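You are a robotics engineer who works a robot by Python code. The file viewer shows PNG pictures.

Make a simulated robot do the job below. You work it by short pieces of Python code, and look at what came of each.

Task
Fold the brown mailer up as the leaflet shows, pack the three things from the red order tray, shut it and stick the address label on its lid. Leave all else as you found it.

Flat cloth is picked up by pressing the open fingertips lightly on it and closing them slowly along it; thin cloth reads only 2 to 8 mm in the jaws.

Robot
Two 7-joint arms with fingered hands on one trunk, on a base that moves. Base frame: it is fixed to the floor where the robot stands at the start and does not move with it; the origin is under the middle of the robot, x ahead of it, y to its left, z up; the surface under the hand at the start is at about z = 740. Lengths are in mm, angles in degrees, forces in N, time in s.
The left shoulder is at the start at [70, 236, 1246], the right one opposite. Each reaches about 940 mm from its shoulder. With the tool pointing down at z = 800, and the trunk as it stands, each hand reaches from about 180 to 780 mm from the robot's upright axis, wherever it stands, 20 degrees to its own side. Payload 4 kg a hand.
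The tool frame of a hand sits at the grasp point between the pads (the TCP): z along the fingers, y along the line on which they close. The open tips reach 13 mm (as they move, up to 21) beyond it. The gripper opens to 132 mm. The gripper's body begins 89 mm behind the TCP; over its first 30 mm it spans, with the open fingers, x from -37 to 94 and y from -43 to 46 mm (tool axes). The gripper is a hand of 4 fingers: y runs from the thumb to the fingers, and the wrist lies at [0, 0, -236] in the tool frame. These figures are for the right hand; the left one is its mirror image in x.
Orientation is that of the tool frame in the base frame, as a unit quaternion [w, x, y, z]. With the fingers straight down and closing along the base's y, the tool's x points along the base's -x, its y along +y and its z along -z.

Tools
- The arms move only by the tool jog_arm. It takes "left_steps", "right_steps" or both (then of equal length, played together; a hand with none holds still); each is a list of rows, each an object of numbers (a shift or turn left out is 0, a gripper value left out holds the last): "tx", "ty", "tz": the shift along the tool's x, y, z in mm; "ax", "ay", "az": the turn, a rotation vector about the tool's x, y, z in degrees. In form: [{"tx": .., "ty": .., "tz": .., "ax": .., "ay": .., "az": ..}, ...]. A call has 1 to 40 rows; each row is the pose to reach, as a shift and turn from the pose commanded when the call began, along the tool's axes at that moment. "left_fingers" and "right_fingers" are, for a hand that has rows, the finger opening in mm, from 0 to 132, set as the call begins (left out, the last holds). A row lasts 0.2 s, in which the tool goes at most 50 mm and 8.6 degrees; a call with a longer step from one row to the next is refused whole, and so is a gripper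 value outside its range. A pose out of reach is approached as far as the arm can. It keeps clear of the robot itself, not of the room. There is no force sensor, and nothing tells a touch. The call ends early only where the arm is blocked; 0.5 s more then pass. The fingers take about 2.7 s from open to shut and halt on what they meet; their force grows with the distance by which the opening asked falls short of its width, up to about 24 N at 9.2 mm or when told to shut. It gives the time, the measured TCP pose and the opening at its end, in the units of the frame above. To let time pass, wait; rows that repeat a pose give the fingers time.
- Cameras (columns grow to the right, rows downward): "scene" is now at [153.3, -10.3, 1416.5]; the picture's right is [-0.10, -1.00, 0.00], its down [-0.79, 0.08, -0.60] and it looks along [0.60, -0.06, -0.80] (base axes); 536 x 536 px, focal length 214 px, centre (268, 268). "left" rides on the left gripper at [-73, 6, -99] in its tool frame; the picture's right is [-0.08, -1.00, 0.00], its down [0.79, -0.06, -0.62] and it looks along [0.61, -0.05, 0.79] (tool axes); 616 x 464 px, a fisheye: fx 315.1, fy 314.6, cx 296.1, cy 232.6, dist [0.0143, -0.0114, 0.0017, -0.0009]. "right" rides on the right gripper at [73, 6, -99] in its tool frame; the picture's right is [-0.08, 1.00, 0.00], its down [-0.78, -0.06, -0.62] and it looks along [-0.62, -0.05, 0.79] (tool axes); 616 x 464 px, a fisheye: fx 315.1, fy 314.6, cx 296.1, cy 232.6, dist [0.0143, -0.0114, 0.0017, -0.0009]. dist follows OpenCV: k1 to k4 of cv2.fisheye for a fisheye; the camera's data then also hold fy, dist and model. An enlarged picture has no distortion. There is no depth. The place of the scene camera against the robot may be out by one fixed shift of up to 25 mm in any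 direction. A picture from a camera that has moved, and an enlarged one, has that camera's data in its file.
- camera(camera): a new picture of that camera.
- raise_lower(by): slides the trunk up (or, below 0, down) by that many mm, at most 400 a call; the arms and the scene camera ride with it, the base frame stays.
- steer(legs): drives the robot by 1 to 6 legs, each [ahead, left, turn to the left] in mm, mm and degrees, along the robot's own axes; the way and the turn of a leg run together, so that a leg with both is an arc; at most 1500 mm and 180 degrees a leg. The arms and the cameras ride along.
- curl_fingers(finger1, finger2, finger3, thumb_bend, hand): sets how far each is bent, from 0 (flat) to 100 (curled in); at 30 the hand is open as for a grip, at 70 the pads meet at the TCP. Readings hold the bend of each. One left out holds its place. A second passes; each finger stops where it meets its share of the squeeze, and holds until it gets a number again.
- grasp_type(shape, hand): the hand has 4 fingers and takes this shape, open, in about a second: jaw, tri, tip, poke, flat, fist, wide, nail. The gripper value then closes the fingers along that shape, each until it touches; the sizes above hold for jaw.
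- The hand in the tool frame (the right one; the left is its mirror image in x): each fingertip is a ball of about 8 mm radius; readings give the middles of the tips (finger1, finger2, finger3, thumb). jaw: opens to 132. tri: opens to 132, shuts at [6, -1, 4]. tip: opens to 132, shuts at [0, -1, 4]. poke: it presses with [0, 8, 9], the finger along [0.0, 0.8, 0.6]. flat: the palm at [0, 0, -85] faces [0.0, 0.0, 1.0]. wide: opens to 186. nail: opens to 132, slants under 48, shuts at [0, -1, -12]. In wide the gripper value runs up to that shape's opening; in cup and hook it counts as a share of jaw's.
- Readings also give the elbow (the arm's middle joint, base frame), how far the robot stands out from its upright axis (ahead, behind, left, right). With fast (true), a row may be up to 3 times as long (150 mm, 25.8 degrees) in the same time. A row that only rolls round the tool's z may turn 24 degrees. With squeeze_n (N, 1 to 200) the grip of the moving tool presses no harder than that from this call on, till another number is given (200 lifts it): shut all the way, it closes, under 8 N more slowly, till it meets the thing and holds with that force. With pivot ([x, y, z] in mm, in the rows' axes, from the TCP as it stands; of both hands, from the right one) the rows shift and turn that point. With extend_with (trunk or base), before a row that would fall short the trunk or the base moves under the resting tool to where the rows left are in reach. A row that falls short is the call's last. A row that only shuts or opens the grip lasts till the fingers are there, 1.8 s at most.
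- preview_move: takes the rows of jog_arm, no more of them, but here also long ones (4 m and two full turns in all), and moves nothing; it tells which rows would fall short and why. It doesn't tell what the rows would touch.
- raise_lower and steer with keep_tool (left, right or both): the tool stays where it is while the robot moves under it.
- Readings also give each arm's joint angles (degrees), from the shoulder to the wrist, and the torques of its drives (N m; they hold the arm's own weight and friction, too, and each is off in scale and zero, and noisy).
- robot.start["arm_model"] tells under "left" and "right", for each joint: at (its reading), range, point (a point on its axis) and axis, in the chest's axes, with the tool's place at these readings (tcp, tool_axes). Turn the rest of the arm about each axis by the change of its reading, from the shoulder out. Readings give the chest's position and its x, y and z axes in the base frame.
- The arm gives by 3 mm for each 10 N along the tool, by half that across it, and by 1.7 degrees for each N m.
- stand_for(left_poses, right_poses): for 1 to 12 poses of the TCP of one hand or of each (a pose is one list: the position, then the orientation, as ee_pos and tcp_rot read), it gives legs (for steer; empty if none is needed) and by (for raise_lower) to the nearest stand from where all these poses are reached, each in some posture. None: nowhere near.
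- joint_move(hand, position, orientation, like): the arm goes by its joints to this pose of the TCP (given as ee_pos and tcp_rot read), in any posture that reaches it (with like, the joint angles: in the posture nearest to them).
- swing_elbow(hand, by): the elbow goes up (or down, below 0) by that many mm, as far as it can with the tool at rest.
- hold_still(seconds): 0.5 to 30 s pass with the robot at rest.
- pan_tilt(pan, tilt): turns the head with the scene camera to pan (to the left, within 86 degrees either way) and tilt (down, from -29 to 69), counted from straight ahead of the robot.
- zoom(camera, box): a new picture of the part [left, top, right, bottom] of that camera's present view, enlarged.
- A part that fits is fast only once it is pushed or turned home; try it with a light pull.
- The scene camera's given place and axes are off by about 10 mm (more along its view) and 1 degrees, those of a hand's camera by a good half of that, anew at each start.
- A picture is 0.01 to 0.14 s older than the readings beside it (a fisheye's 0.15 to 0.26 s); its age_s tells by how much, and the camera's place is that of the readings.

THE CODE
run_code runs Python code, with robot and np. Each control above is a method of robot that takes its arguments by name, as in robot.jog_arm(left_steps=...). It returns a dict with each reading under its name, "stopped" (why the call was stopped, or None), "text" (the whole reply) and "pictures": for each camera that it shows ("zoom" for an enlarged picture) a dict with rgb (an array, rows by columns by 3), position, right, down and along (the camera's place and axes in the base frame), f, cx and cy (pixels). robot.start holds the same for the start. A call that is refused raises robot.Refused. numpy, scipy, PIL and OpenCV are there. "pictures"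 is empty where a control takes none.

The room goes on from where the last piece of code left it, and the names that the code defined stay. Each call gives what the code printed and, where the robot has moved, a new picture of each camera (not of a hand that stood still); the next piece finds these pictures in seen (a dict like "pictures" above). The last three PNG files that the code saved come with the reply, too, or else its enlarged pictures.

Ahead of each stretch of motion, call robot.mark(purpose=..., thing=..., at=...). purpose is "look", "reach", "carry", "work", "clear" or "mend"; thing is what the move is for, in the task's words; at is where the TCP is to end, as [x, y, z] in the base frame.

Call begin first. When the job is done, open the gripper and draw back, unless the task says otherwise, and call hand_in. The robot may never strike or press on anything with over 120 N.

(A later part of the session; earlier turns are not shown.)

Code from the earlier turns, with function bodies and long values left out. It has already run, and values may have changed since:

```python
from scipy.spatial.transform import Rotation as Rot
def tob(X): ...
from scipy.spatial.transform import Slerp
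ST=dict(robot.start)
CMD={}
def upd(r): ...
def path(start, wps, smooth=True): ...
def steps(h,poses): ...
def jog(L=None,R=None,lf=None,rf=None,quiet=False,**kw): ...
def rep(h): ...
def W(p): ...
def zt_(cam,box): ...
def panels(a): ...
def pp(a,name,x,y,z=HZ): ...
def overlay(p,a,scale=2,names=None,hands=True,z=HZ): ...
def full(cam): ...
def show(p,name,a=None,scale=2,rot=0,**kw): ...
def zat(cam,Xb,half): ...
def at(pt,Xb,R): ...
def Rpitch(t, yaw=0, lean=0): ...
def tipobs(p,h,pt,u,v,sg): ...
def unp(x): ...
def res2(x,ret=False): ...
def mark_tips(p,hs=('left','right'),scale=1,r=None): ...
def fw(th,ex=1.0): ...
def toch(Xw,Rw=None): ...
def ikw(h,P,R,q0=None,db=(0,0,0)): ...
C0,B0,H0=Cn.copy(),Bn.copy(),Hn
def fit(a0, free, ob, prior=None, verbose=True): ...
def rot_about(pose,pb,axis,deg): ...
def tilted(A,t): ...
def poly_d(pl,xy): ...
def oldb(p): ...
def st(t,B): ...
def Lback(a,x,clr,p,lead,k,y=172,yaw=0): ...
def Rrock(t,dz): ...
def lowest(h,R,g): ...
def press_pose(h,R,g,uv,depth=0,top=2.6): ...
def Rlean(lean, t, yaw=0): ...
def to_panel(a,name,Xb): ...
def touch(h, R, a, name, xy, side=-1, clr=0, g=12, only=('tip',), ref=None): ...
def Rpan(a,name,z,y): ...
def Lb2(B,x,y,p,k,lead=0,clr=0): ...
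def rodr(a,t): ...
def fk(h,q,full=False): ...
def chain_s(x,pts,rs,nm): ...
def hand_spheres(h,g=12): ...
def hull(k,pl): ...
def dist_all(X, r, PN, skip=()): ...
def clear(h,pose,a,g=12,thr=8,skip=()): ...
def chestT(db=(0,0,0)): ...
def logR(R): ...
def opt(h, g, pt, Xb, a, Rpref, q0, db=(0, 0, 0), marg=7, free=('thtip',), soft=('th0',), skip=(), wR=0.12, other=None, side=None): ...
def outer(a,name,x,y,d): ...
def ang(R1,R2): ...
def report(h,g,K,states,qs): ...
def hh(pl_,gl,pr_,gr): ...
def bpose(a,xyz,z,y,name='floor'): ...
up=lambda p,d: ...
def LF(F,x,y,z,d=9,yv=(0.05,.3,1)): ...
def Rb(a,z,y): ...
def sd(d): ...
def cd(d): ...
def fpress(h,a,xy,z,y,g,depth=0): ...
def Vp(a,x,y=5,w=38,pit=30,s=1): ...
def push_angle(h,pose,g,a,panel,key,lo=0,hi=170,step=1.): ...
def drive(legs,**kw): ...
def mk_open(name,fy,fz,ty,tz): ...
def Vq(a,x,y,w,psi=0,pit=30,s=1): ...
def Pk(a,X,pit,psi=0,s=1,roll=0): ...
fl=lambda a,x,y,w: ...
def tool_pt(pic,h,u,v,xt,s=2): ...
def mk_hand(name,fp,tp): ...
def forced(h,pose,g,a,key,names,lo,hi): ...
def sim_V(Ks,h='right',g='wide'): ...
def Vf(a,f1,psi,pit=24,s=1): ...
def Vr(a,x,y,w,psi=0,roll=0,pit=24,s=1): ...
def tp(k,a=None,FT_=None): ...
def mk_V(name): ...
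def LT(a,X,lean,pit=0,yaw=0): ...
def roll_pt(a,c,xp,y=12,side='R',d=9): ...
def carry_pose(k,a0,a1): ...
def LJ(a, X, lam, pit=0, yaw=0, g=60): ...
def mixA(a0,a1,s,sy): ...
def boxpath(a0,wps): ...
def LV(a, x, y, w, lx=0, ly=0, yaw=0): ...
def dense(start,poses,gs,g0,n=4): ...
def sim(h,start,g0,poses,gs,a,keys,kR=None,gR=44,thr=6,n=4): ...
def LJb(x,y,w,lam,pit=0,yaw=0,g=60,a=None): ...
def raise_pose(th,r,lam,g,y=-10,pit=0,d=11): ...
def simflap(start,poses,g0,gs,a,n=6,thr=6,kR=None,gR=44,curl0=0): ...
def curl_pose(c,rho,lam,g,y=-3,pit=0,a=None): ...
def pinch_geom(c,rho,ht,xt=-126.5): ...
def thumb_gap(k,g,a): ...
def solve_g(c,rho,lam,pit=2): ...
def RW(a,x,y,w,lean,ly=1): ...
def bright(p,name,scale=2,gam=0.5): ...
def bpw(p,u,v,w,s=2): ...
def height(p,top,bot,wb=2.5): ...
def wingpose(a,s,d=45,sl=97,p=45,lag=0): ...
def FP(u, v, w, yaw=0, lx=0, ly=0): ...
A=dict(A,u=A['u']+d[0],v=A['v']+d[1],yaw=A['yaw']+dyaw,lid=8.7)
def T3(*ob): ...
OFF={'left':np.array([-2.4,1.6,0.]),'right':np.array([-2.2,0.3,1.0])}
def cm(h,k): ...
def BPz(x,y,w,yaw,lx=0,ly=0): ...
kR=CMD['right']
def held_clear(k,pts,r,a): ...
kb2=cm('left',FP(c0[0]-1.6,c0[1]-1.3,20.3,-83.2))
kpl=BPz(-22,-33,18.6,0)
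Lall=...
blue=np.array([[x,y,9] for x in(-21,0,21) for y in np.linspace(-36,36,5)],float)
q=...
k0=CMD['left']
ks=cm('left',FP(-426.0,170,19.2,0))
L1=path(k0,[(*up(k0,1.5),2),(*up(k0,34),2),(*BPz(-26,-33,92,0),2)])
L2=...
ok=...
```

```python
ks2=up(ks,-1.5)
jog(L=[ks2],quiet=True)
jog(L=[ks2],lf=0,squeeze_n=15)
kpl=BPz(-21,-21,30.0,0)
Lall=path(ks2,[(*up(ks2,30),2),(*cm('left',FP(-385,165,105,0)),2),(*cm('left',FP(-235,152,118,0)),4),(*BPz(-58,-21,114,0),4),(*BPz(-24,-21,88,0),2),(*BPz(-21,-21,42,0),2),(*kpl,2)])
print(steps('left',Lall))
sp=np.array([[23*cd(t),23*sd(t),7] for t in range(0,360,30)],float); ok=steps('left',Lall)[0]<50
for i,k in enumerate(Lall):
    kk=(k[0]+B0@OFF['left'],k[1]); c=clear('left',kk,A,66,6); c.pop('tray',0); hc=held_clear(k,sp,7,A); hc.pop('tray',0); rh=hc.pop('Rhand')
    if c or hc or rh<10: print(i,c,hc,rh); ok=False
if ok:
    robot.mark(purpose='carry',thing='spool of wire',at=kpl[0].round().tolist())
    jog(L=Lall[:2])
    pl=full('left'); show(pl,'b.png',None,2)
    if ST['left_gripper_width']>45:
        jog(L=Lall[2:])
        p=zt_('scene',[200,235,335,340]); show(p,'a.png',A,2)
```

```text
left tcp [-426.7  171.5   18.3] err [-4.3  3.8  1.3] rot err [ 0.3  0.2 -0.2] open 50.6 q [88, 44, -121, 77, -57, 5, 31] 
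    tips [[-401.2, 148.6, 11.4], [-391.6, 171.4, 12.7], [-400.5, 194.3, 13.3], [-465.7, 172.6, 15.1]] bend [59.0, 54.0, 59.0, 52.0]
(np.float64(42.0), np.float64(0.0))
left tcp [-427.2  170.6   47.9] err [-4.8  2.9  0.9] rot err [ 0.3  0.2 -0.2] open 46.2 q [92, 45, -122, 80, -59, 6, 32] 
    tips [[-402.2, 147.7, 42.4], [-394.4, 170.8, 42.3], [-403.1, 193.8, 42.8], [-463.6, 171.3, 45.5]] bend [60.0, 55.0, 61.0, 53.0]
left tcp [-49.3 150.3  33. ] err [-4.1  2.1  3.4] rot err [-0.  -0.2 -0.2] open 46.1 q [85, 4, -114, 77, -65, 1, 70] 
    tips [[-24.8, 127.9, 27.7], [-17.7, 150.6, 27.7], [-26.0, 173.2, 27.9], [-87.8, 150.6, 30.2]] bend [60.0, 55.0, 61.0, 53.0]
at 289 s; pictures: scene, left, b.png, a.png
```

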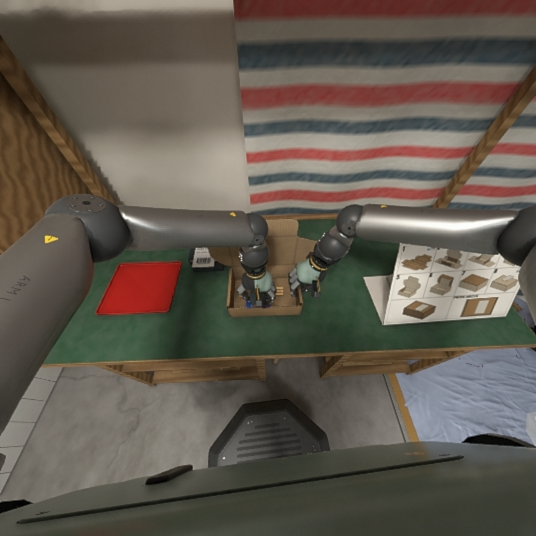

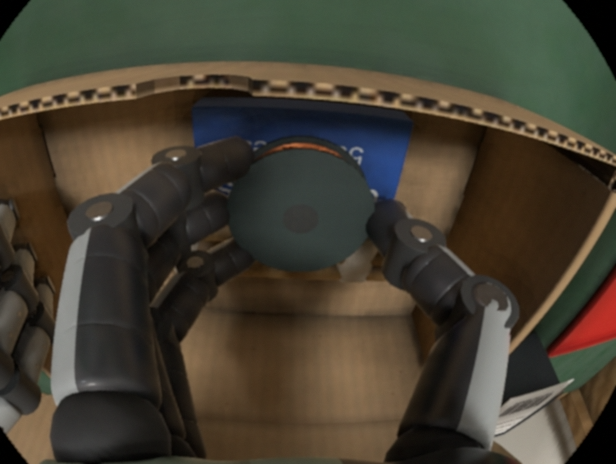

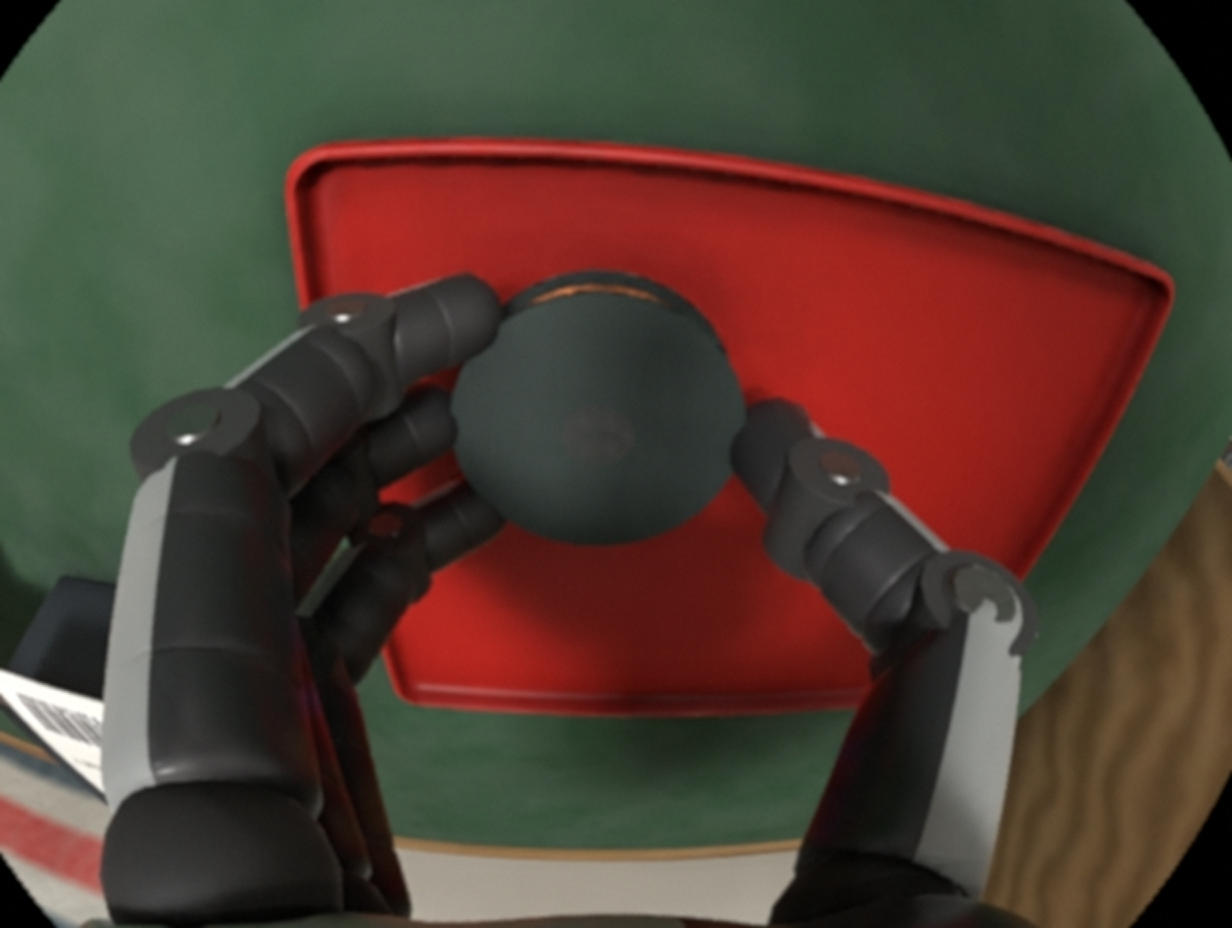

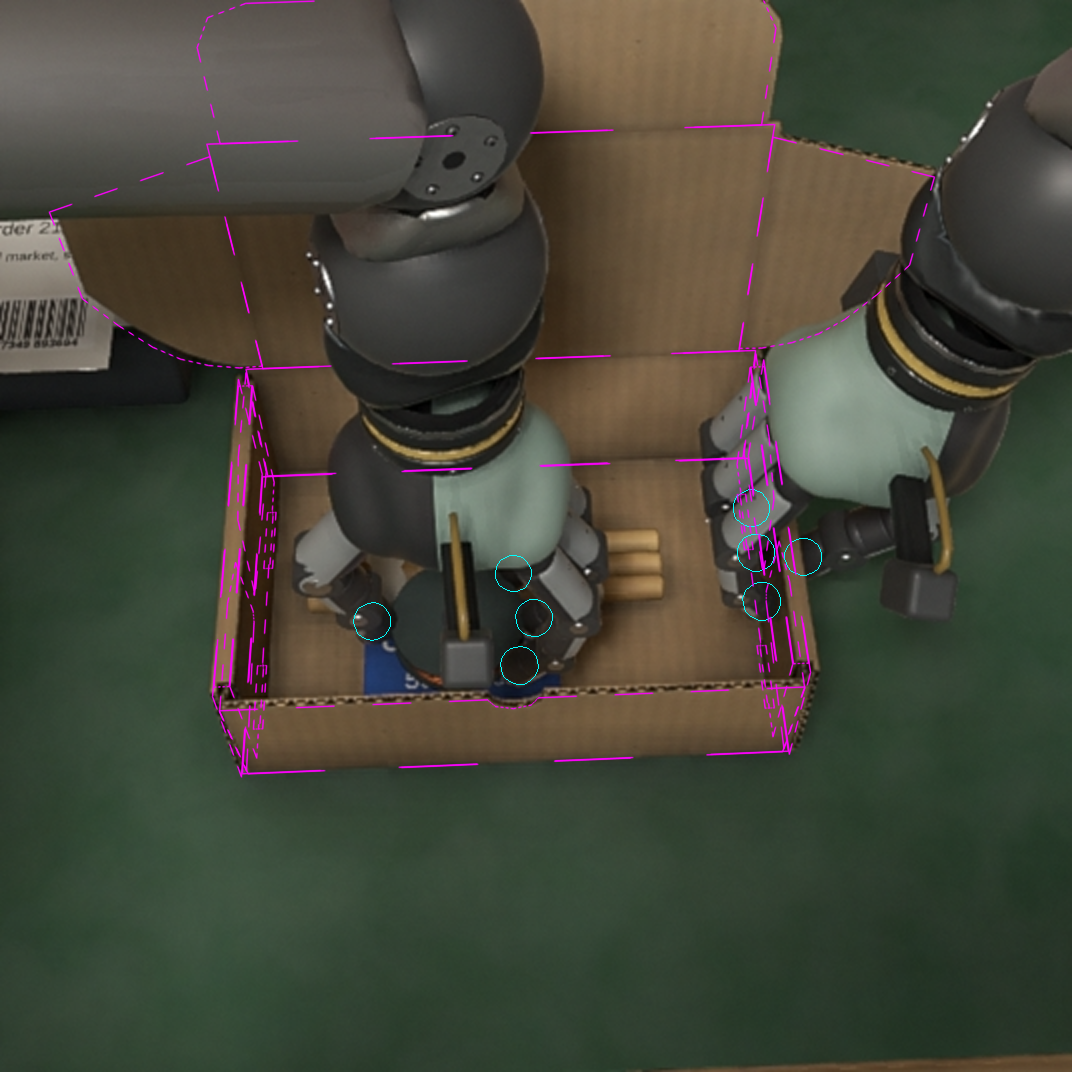

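```python
def tuckpose(a,x,rho,lead,back=0):
    P=W(pp(a,'tuck',x,300+rho,0.5)); R_=Rpan(a,'tuck',[0,-1,0],[0,0,-1]); R_=R_@Rot.from_euler('x',-lead,degrees=True).as_matrix()
    return P-back*R_[:,2],R_
k=tuckpose(A,5,48,20); print('z',B0.T@k[1][:,2],'y',B0.T@k[1][:,1])
kt=cm('left',tuckpose(A,5,49,12))
k0=CMD['left']
L1=path(k0,[(*up(k0,1.5),2),(*up(k0,30),2),(*BPz(-21,-24,100,0),2)])
L2=path(L1[-1],[(*BPz(-15,-25,250,48,0,5),6),(*cm('left',tuckpose(A,2,78,12,back=22)),6),(*cm('left',tuckpose(A,5,66,12)),2),(*kt,2)])
print(steps('left',L1+L2))
q=ST['left_joint angles']
D,G=dense(k0,L1+L2,[68]*len(L1)+[58,48]+[40]*(len(L2)-2),68,2)
for i,(k,g) in enumerate(zip(D,G)):
    kk=(k[0]+B0@OFF['left'],k[1]); c=clear('left',kk,A,g,8)
    if i%2: q,ep,_,elb,_=ikw('left',*k,q); print(i//2,tob(kk[0]).round(),c,hh(k,g,kR,8)[2],q.round().astype(int).tolist(),ep)
    elif c: print('  ',c)
TS=[(5,13,11),(12,14,13),(22,12,13),(35,7,12),(50,0,11),(66,-8,10),(81,-15,9),(95,-21,9),(108,-27,9)]
L3=[cm('left',tuckpose(dict(A,tuck=t,lid=l),5,49,ld)) for t,ld,l in TS]
print(steps('left',[kt]+L3)[0],[round(np.degrees(Rot.from_matrix(a[1].T@b[1]).magnitude()),1) for a,b in zip([kt]+L3,L3)])
for k,(t,ld,l) in zip(L3,TS):
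    q,ep,_,elb,wr=ikw('left',*k,q); print(t,tob(k[0]).round(),clear('left',k,dict(A,tuck=t,lid=l),4,8,skip=('tuck',)),hh(k,4,kR,8),q.round().astype(int).tolist(),ep,elb,wr)
```

```text
z [-6.73532762e-04  3.85905455e-01 -9.22538089e-01] y [-0.00161013  0.92253668  0.38590604]
(np.float64(30.7), np.float64(8.0))
0 [-49. 150.  31.] {} 41 [85, 2, -115, 75, -65, 2, 71] 0.0
1 [-49. 150.  32.] {} 41 [85, 2, -115, 76, -65, 2, 71] 0.0
2 [-49. 150.  42.] {} 40 [87, 2, -116, 77, -64, 3, 72] 0.0
3 [-49. 150.  60.] {} 39 [90, 3, -116, 79, -64, 5, 74] 0.0
4 [-49. 149.  79.] {} 39 [93, 3, -117, 82, -64, 7, 76] 0.0
5 [-49. 147. 100.] {} 40 [96, 3, -117, 84, -64, 9, 78] 0.0
6 [-46. 147. 131.] {} 48 [101, 4, -117, 88, -63, 11, 89] 0.0
7 [-45. 146. 160.] {} 58 [105, 4, -117, 91, -63, 13, 99] 0.0
8 [-44. 146. 186.] {} 68 [109, 4, -117, 93, -63, 15, 108] 0.0
9 [-43. 146. 211.] {} 76 [112, 5, -116, 94, -63, 17, 118] 0.0
10 [-43. 146. 232.] {} 80 [115, 5, -116, 96, -64, 18, 126] 0.0
11 [-43. 146. 250.] {} 83 [117, 5, -115, 96, -64, 19, 135] 0.0
12 [-42. 153. 267.] {} 88 [118, 6, -114, 96, -65, 19, 142] 0.0
13 [-39. 169. 284.] {} 85 [119, 5, -114, 94, -66, 20, 147] 0.0
14 [-36. 190. 300.] {} 83 [120, 4, -113, 90, -67, 20, 151] 0.0
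   {'tuck': ('f3tip', 7)}
15 [-32. 212. 313.] {} 85 [120, 2, -113, 85, -68, 21, 155] 0.0
16 [-28. 230. 321.] {} 92 [119, 1, -113, 81, -69, 20, 159] 0.0
17 [-26. 240. 324.] {} 97 [119, 0, -112, 78, -71, 18, 165] 0.0
18 [-24. 244. 311.] {} 89 [116, 0, -111, 77, -71, 17, 165] 0.0
19 [-23. 246. 291.] {} 79 [114, 0, -111, 77, -71, 14, 164] 0.0
20 [-23. 247. 281.] {} 75 [112, 0, -111, 77, -71, 13, 164] 0.0
21 [-23. 247. 274.] {} 72 [111, 0, -110, 77, -71, 12, 164] 0.0
263.6 [np.float64(8.3), np.float64(10.0), np.float64(8.0), np.float64(7.0), np.float64(7.0), np.float64(7.0), np.float64(7.0), np.float64(8.0), np.float64(7.0)]
5 [-19. 232. 273.] {} ('cam', 'wrist', 60) [111, 3, -108, 89, -71, -1, 172] 0.0 [-276.   12.  623.] [-19. 140. 490.]
12 [-19. 220. 270.] {} ('cam', 'wrist', 51) [97, 8, -92, 97, -84, -25, 172] 3.0 [-306.   27.  550.] [-25.  97. 470.]
22 [-19. 212. 267.] {} ('cam', 'wrist', 47) [92, 12, -89, 104, -84, -36, 172] 7.7 [-326.   26.  521.] [-38.  70. 447.]
35 [-19. 206. 262.] {} ('cam', 'wrist', 47) [86, 14, -88, 109, -84, -49, 172] 10.3 [-340.   23.  486.] [-48.  44. 419.]
50 [-19. 200. 253.] {} ('cam', 'wrist', 44) [79, 15, -87, 113, -84, -64, 172] 11.0 [-347.   16.  444.] [-53.  18. 382.]
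66 [-19. 197. 242.] {} ('cam', 'wrist', 44) [60, 21, -86, 118, -9, -93, 94] 0.0 [-377.  -32.  339.] [-19. -12. 353.]
81 [-19. 197. 231.] {} ('cam', 'wrist', 40) [73, 18, -104, 116, -13, -94, 115] 0.0 [-366.   -0.  401.] [-19. -24. 315.]
95 [-19. 197. 219.] {} ('cam', 'wrist', 39) [82, 11, -119, 113, -16, -98, 133] 0.0 [-326.   21.  447.] [-19. -34. 272.]
108 [-19. 199. 208.] {} ('cam', 'palm', 38) [85, 4, -128, 109, -18, -102, 145] 0.0 [-287.   28.  460.] [-19. -36. 233.]
at 289 s; pictures: none, as the robot has not moved
```

```python
def tuckpose(a,x,rho,lead,phi=0,back=0):
    P=W(pp(a,'tuck',x,300+rho,0.5)); R_=Rpan(a,'tuck',[sd(phi),-cd(phi),0],[0,0,-1]); R_=R_@Rot.from_euler('x',-lead,degrees=True).as_matrix()
    return P-back*R_[:,2],R_
TS=[(0,8,9),(5,10,11),(12,11,12),(22,9,12),(35,4,12),(50,-3,11),(66,-10,10),(81,-17,9),(95,-23,9),(108,-28,9)]
for phi,dz in [(25,0),(40,0),(25,150),(0,200)]:
    for seed in ([100,20,-110,85,-65,15,150.],[50,50,-50,90,-50,10,150.]):
        q=np.array(seed); out=[]
        for t,ld,l in TS:
            k=tuckpose(dict(A,tuck=t,lid=l),5,47,ld,phi); q,ep,er,elb,wr=ikw('left',*k,q,db=(0,0,dz)); out.append((q.round().astype(int).tolist(),ep))
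        print(phi,dz,'maxerr',max(o[1] for o in out),[o[0] for o in out[::3]])
```

```text
25 0 maxerr 0.0 [[97, 20, -93, 85, -63, 8, 155], [81, 30, -80, 112, -60, -31, 150], [32, 29, -51, 122, -22, -59, 70], [16, 25, -61, 115, 31, -32, 8]]
25 0 maxerr 0.0 [[97, 20, -93, 85, -63, 8, 155], [81, 30, -80, 112, -60, -31, 150], [32, 29, -51, 122, -22, -59, 70], [16, 25, -61, 115, 31, -32, 8]]
40 0 maxerr 0.0 [[84, 29, -79, 88, -58, 8, 148], [61, 36, -62, 111, -51, -23, 129], [32, 34, -45, 119, -34, -36, 75], [19, 33, -54, 116, 5, -28, 20]]
40 0 maxerr 0.0 [[84, 29, -79, 88, -58, 8, 148], [61, 36, -62, 111, -51, -23, 129], [32, 34, -45, 119, -34, -36, 75], [19, 33, -54, 116, 5, -28, 20]]
25 150 maxerr 0.0 [[75, 19, -84, 77, -61, -7, 140], [37, 24, -52, 102, -47, -48, 103], [19, 27, -59, 107, 8, -40, 43], [10, 20, -62, 91, 31, -9, 13]]
25 150 maxerr 0.0 [[75, 19, -84, 77, -61, -7, 140], [37, 24, -52, 102, -47, -48, 103], [19, 27, -59, 107, 8, -40, 43], [10, 20, -62, 91, 31, -9, 13]]
0 200 maxerr 0.0 [[80, -2, -99, 59, -71, -13, 146], [36, 12, -59, 93, -34, -79, 90], [24, 10, -80, 89, 60, -52, 21], [5, -2, -58, 68, 53, 1, 16]]
0 200 maxerr 0.0 [[80, -2, -99, 59, -71, -13, 146], [36, 12, -59, 93, -34, -79, 90], [24, 10, -80, 89, 60, -52, 21], [5, -2, -58, 68, 53, 1, 16]]
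at 289 s; pictures: none, as the robot has not moved
```

```python
PH=38
kt=cm('left',tuckpose(A,8,44,8,PH))
L2=path(L1[-1],[(*cm('left',(BPz(-25,-20,235,40)[0]+B0@OFF['left'],Slerp([0,1],Rot.from_matrix([L1[-1][1],kt[1]]))(0.48).as_matrix())),6),(*cm('left',tuckpose(A,8,44,8,PH,back=62)),6),(*cm('left',tuckpose(A,8,44,8,PH,back=25)),2),(*kt,2)])
print(steps('left',L1+L2))
q=ST['left_joint angles']
D,G=dense(k0,L1+L2,[68]*len(L1)+[58,48]+[40]*(len(L2)-2),68,2)
for i,(k,g) in enumerate(zip(D,G)):
    kk=(k[0]+B0@OFF['left'],k[1]); c=clear('left',kk,A,g,8)
    if i%2: q,ep,_,elb,_=ikw('left',*k,q); print(i//2,tob(kk[0]).round(),c,hh(k,g,kR,8)[2],q.round().astype(int).tolist(),ep)
    elif c: print('  ',c)
TS=[(5,9,11),(12,9,12),(21,7,12),(32,3,12),(45,-3,11),(58,-9,10),(71,-14,9),(84,-19,9),(96,-23,9),(107,-27,9)]
L3=[cm('left',tuckpose(dict(A,tuck=t,lid=l),8,44,ld,PH)) for t,ld,l in TS]
print([round(np.degrees(Rot.from_matrix(a[1].T@b[1]).magnitude()),1) for a,b in zip([kt]+L3,L3)])
for k,(t,ld,l) in zip(L3,TS):
    q,ep,_,elb,wr=ikw('left',*k,q); kk=(k[0]+B0@OFF['left'],k[1]); print(t,tob(k[0]).round(),clear('left',kk,dict(A,tuck=t,lid=l),4,8),hh(k,4,kR,8),q.round().astype(int).tolist(),ep,elb,wr)
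```

```text
(np.float64(26.3), np.float64(8.5))
0 [-49. 150.  31.] {} 41 [85, 2, -115, 75, -65, 2, 71] 0.0
1 [-49. 150.  32.] {} 41 [85, 2, -115, 76, -65, 2, 71] 0.0
2 [-49. 150.  42.] {} 40 [87, 2, -116, 77, -64, 3, 72] 0.0
3 [-49. 150.  60.] {} 39 [90, 3, -116, 79, -64, 5, 74] 0.0
4 [-49. 149.  79.] {} 39 [93, 3, -117, 82, -64, 7, 76] 0.0
5 [-49. 147. 100.] {} 40 [96, 3, -117, 84, -64, 9, 78] 0.0
6 [-49. 148. 127.] {} 50 [99, 6, -116, 87, -62, 13, 85] 0.0
7 [-49. 148. 152.] {} 62 [101, 9, -115, 89, -61, 16, 91] 0.0
8 [-50. 148. 175.] {} 74 [103, 12, -113, 91, -60, 18, 98] 0.0
9 [-51. 149. 197.] {} 84 [104, 16, -111, 93, -60, 20, 104] 0.0
10 [-52. 150. 217.] {} 92 [104, 19, -109, 94, -59, 21, 111] 0.0
11 [-53. 151. 235.] {} 99 [104, 23, -107, 96, -59, 21, 117] 0.0
12 [-54. 157. 253.] {} 104 [103, 26, -104, 97, -58, 21, 124] 0.0
13 [-56. 171. 272.] {} 112 [103, 28, -101, 97, -58, 22, 130] 0.0
14 [-58. 189. 289.] {'tuck': ('f31', 3)} 125 [101, 30, -97, 95, -58, 21, 135] 0.0
   {'tuck': ('f30', -2)}
15 [-60. 208. 303.] {'tuck': ('f3tip', -6)} 141 [99, 31, -94, 93, -58, 20, 141] 0.0
   {'tuck': ('f3tip', -5)}
16 [-60. 224. 313.] {'tuck': ('f3tip', 4)} 152 [96, 32, -89, 92, -59, 18, 147] 0.0
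17 [-58. 236. 317.] {} 150 [92, 33, -84, 92, -59, 14, 153] 0.0
18 [-48. 241. 306.] {} 139 [90, 31, -83, 91, -59, 12, 152] 0.0
19 [-35. 243. 289.] {} 124 [88, 30, -82, 89, -59, 10, 151] 0.0
20 [-27. 245. 278.] {} 115 [86, 28, -81, 88, -59, 9, 150] 0.0
21 [-20. 247. 269.] {} 108 [85, 27, -81, 87, -59, 7, 149] 0.0
[np.float64(8.1), np.float64(8.0), np.float64(7.5), np.float64(8.2), np.float64(8.2), np.float64(8.2), np.float64(8.6), np.float64(9.6), np.float64(9.2), np.float64(8.2)]
5 [-16. 233. 268.] {'tuck': ('thtip', -1)} ('f1tip', 'wrist', 108) [80, 31, -76, 97, -57, -4, 147] 0.0 [-436.  -17.  457.] [-160.  165.  442.]
12 [-16. 225. 266.] {'tuck': ('thtip', -1)} ('f1tip', 'wrist', 103) [73, 33, -71, 104, -55, -14, 142] 0.0 [-449.  -32.  428.] [-160.  133.  429.]
21 [-16. 218. 264.] {'tuck': ('thtip', -1)} ('f1tip', 'wrist', 99) [67, 35, -67, 109, -53, -21, 134] 0.0 [-457.  -47.  399.] [-161.  109.  415.]
32 [-16. 211. 259.] {'tuck': ('thtip', -1)} ('f1tip', 'wrist', 94) [59, 36, -62, 113, -49, -28, 123] 0.0 [-461.  -66.  365.] [-161.   87.  398.]
45 [-16. 207. 253.] {'tuck': ('thtip', 0)} ('f1tip', 'wrist', 90) [52, 36, -58, 116, -46, -32, 110] 0.0 [-461.  -85.  337.] [-161.   72.  382.]
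58 [-16. 204. 246.] {'tuck': ('thtip', 0)} ('f1tip', 'wrist', 87) [44, 35, -53, 117, -41, -37, 94] 0.0 [-455. -107.  304.] [-160.   59.  365.]
71 [-16. 203. 238.] {'tuck': ('thtip', 0)} ('f1tip', 'wrist', 85) [33, 32, -47, 119, -34, -40, 73] 0.0 [-440. -144.  260.] [-157.   45.  342.]
84 [-16. 201. 228.] {'tuck': ('f3tip', -1)} ('f1tip', 'palm', 81) [24, 31, -47, 119, -19, -40, 50] 0.0 [-432. -179.  233.] [-154.   29.  314.]
96 [-16. 202. 219.] {'tuck': ('f3tip', -1)} ('f1tip', 'palm', 75) [21, 32, -52, 118, -2, -35, 33] 0.0 [-433. -197.  226.] [-150.   18.  283.]
107 [-16. 204. 210.] {'tuck': ('f2tip', -2)} ('f1tip', 'palm', 71) [19, 31, -56, 116, 9, -29, 19] 0.0 [-429. -208.  219.] [-146.   11.  254.]
at 289 s; pictures: none, as the robot has not moved
```

```python
sl=Slerp([0,1],Rot.from_matrix([L1[-1][1],kt[1]]))
def PW(u,v,w): return W(np.array([u,v,w],float))-B0@OFF['left']
L2=path(L1[-1],[(PW(-55,150,265),sl(0.5).as_matrix(),6),(PW(-64,200,325),sl(0.8).as_matrix(),4),(*cm('left',tuckpose(A,8,44,8,PH,back=64)),3),(*cm('left',tuckpose(A,8,44,8,PH,back=25)),2),(*kt,2)])
print(steps('left',L1+L2)); ok=steps('left',L1+L2)[1]<8.6
D,G=dense(k0,L1+L2,[68]*len(L1)+[58,48]+[40]*(len(L2)-2),68,3)
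for i,(k,g) in enumerate(zip(D,G)):
    c=clear('left',(k[0]+B0@OFF['left'],k[1]),A,g,7)
    if c: print(i,c); ok=False
if ok:
    robot.mark(purpose='clear',thing='spool of wire',at=L1[-1][0].round().tolist())
    jog(L=L1,lf=72,quiet=True)
    robot.mark(purpose='reach',thing='brown mailer (tuck flap)',at=kt[0].round().tolist())
    jog(L=L2,lf=40)
    pl=full('left'); show(pl,'b.png',A,2)
    p=zt_('scene',[185,200,350,340]); show(p,'a.png',A,2)
```

```text
(np.float64(33.8), np.float64(8.2))
left tcp [-20.  247.2 268. ] err [-3.7  2.3 -0.5] rot err [-0.1  0.3  0.1] open 40.2 q [87, 28, -84, 88, -57, 8, 151] 
    tips [[-1.6, 274.9, 283.2], [-19.6, 276.0, 269.2], [-37.9, 275.9, 254.0], [-16.2, 219.4, 261.0]] bend [58.0, 58.0, 58.0, 58.0]
at 296 s; pictures: scene, left, b.png, a.png
```

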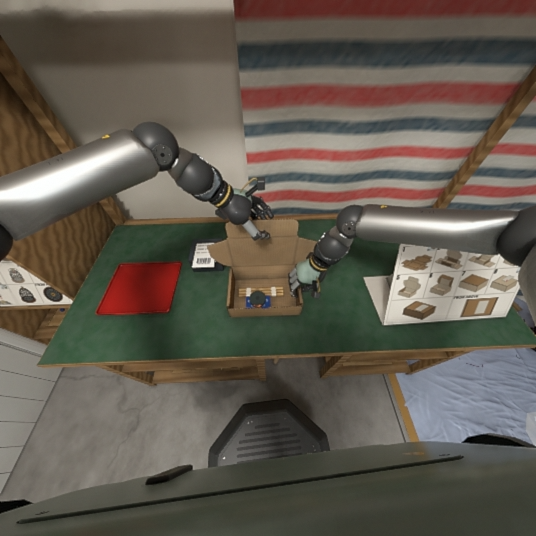

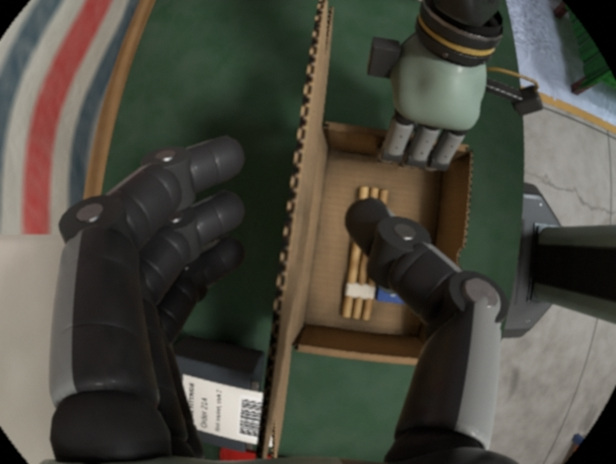

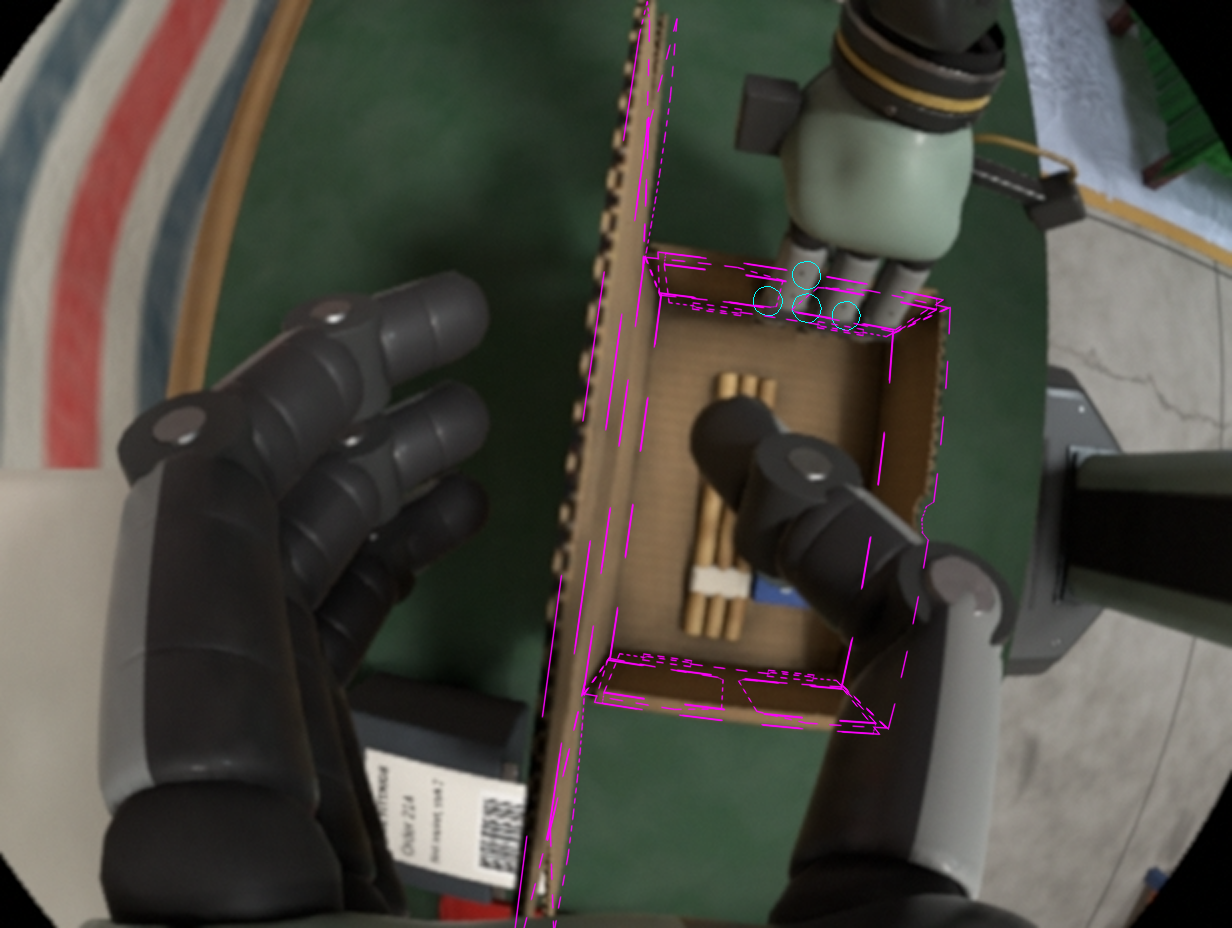

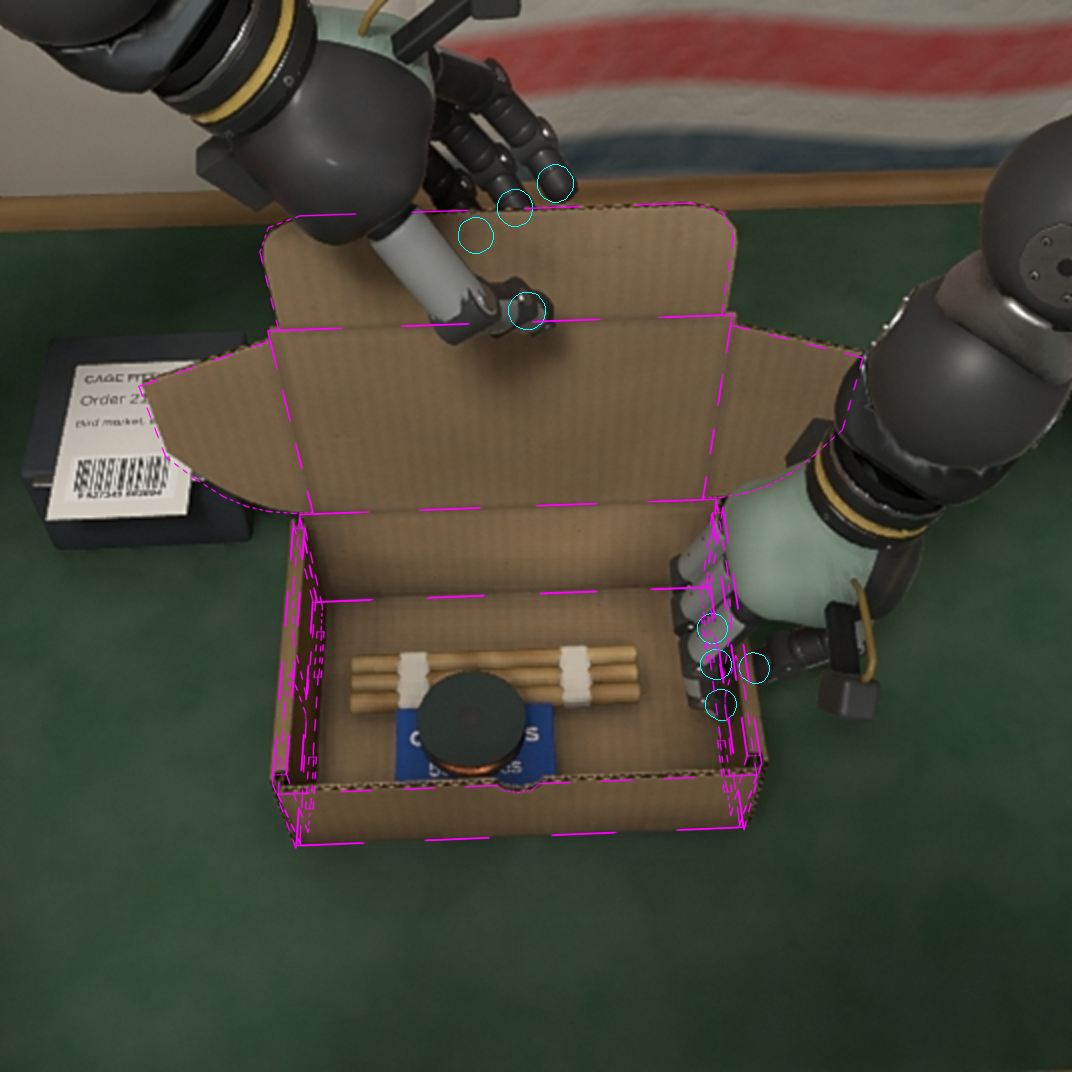

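```python
TS=[(5,9,11),(12,9,12),(21,7,12),(32,3,12),(44,-2,11),(56,-7,10),(67,-12,9.5),(78,-16,9),(88,-20,9),(98,-24,9),(107,-27,9)]
L3=[cm('left',tuckpose(dict(A,tuck=t,lid=l),8,44,ld,PH)) for t,ld,l in TS]
print([round(np.degrees(Rot.from_matrix(a[1].T@b[1]).magnitude()),1) for a,b in zip([kt]+L3,L3)])
jog(L=[kt],lf=0,squeeze_n=200)
if ST['left_gripper_width']>2: upd(robot.hold_still(seconds=0.5)); print(ST['left_gripper_width'])
robot.mark(purpose='work',thing='brown mailer (tuck flap)',at=L3[-1][0].round().tolist())
jog(L=L3[:5])
Am=dict(A,tuck=44,lid=11)
pl=full('left'); show(pl,'b.png',Am,2)
p=zt_('scene',[185,200,350,340]); show(p,'a.png',Am,2); rep('right')
```

```text
[np.float64(8.1), np.float64(8.0), np.float64(7.5), np.float64(8.2), np.float64(7.7), np.float64(7.7), np.float64(7.2), np.float64(7.7), np.float64(7.3), np.float64(7.3), np.float64(6.9)]
left tcp [-18.5 247.6 266.9] err [-2.1  2.7 -1.6] rot err [-0.1  0.5  0.1] open 1.2 q [87, 28, -84, 88, -57, 8, 151] 
    tips [[2.7, 252.5, 278.3], [-15.8, 252.9, 264.1], [-34.6, 253.9, 249.8], [-16.1, 238.5, 263.9]] bend [71.0, 71.0, 71.0, 68.0]
left tcp [-19.4 207.6 260.2] err [-3.1  0.2  6.5] rot err [-0.2 -1.   0.3] open 0.7 q [78, 42, -90, 118, -27, -27, 123] 
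    tips [[2.8, 207.6, 273.9], [-16.2, 213.3, 261.2], [-35.8, 220.9, 249.2], [-18.2, 203.3, 252.5]] bend [68.0, 71.0, 73.0, 68.0]
right tcp [ 83.6 164.3  55.9] err [-1.1  0.8  1.6] rot err [ 0.3 -0.2  0.2] open 8.2 q [80, 42, -102, 97, -56, -2, 56] 
    tips [[78.8, 141.5, 51.5], [78.9, 164.7, 52.6], [79.3, 187.0, 53.0], [100.0, 165.2, 46.9]] bend [72.0, 72.0, 72.0, 64.0]
at 300 s; pictures: scene, left, b.png, a.png
```

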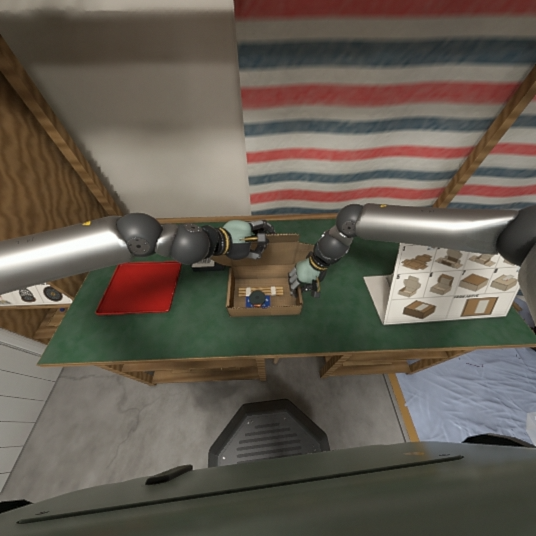

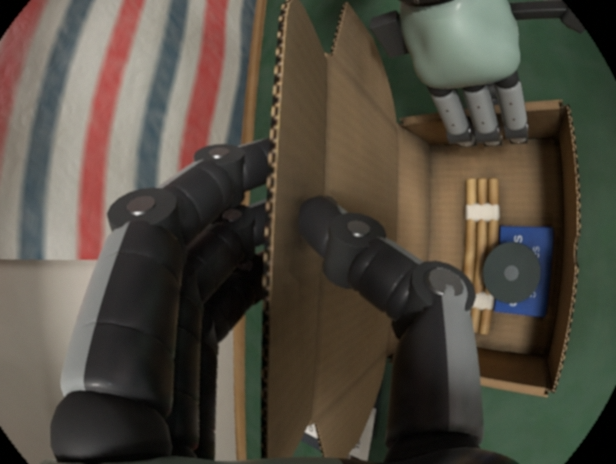

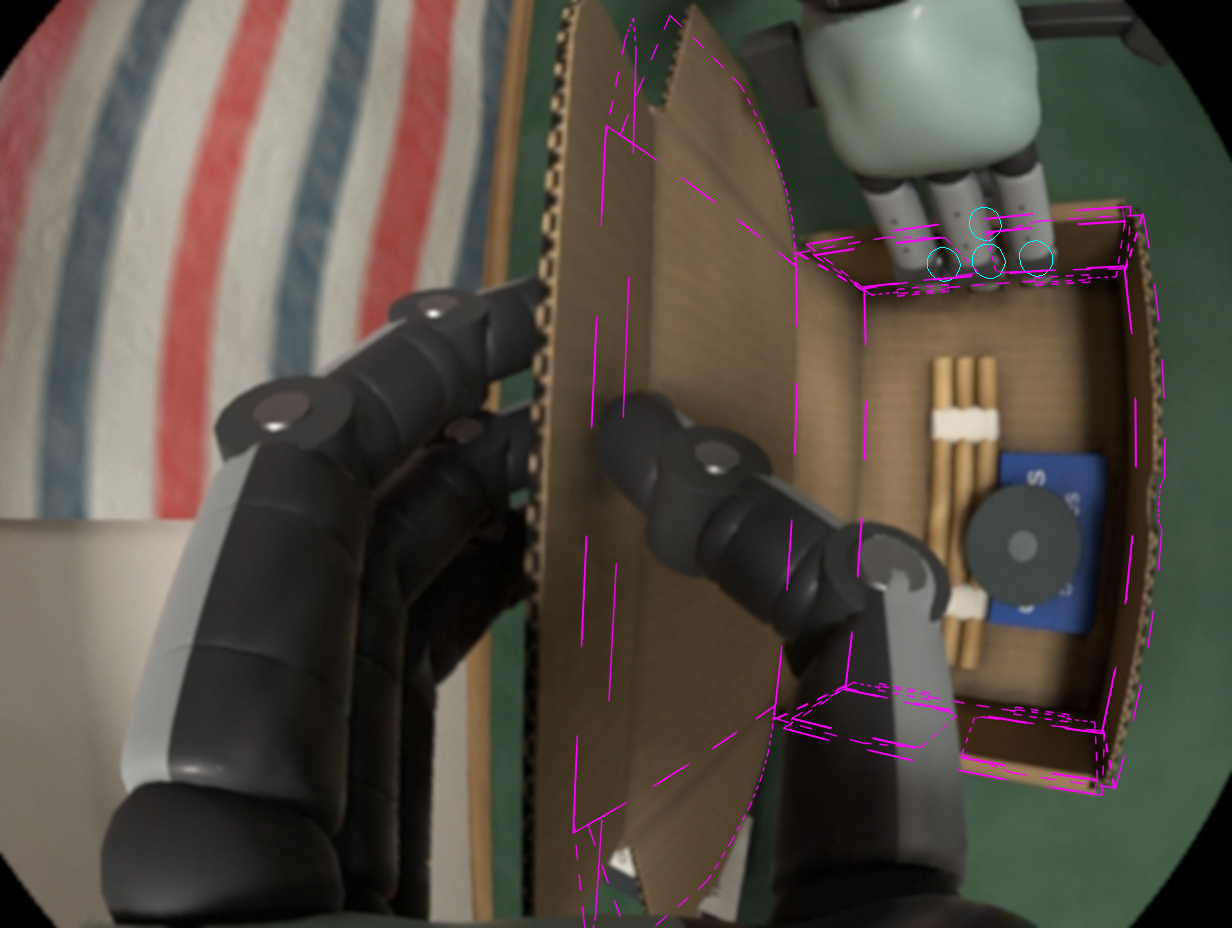

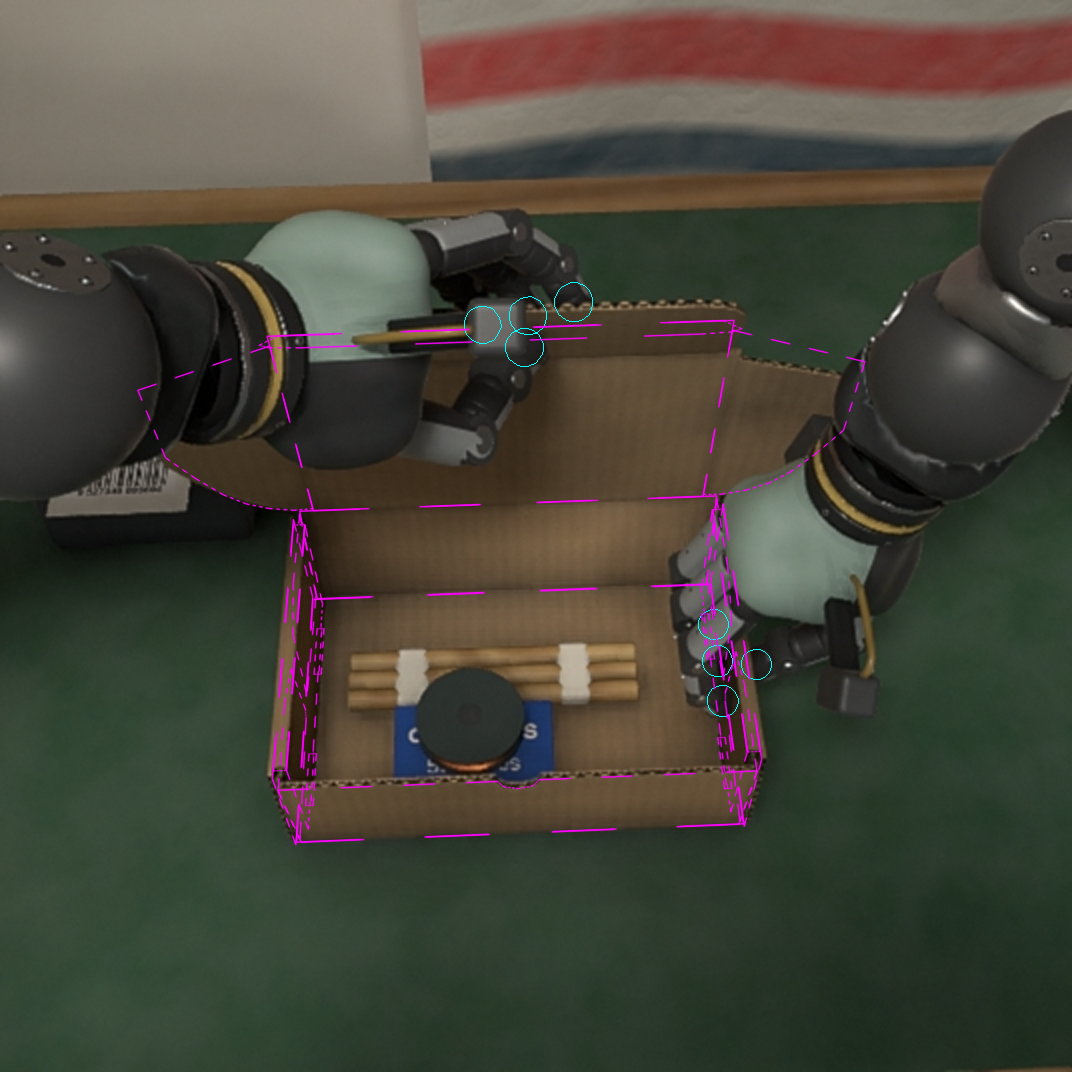

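```python
ob=[(p,2,'lid',107,300,741,350),(p,2,'tuck',82,370,697,301),(pl,2,'lid',107,300,652,112),(pl,2,'wR',172.5,271,694,8)]
Af=fit(A,['lid','tuck','wR'],ob)
jog(L=L3[5:8])
pl=full('left'); show(pl,'b.png',dict(A,tuck=78,lid=9),2)
p=zt_('scene',[185,200,350,340]); show(p,'a.png',dict(A,tuck=78,lid=9),2); rep('right')
```

```text
{'lid': 17.3, 'tuck': 15.7, 'wR': 0.6} res [1.6, 2.2, 0.5, 0.3]
left tcp [-18.1 202.7 237. ] err [-1.8  0.8  4.6] rot err [ 0.3 -0.1 -0.2] open 0.8 q [70, 43, -98, 121, 0, -37, 83] 
    tips [[4.5, 194.2, 243.1], [-14.3, 207.5, 239.4], [-33.1, 221.1, 236.9], [-18.1, 201.6, 227.3]] bend [71.0, 71.0, 72.0, 69.0]
right tcp [ 83.5 164.4  56.1] err [-1.2  0.9  1.8] rot err [ 0.3 -0.2  0.2] open 8.1 q [80, 42, -102, 97, -56, -2, 56] 
    tips [[78.8, 141.7, 51.7], [78.8, 164.8, 52.8], [79.3, 187.1, 53.2], [100.0, 165.3, 47.1]] bend [72.0, 72.0, 72.0, 64.0]
at 301 s; pictures: scene, left, b.png, a.png
```

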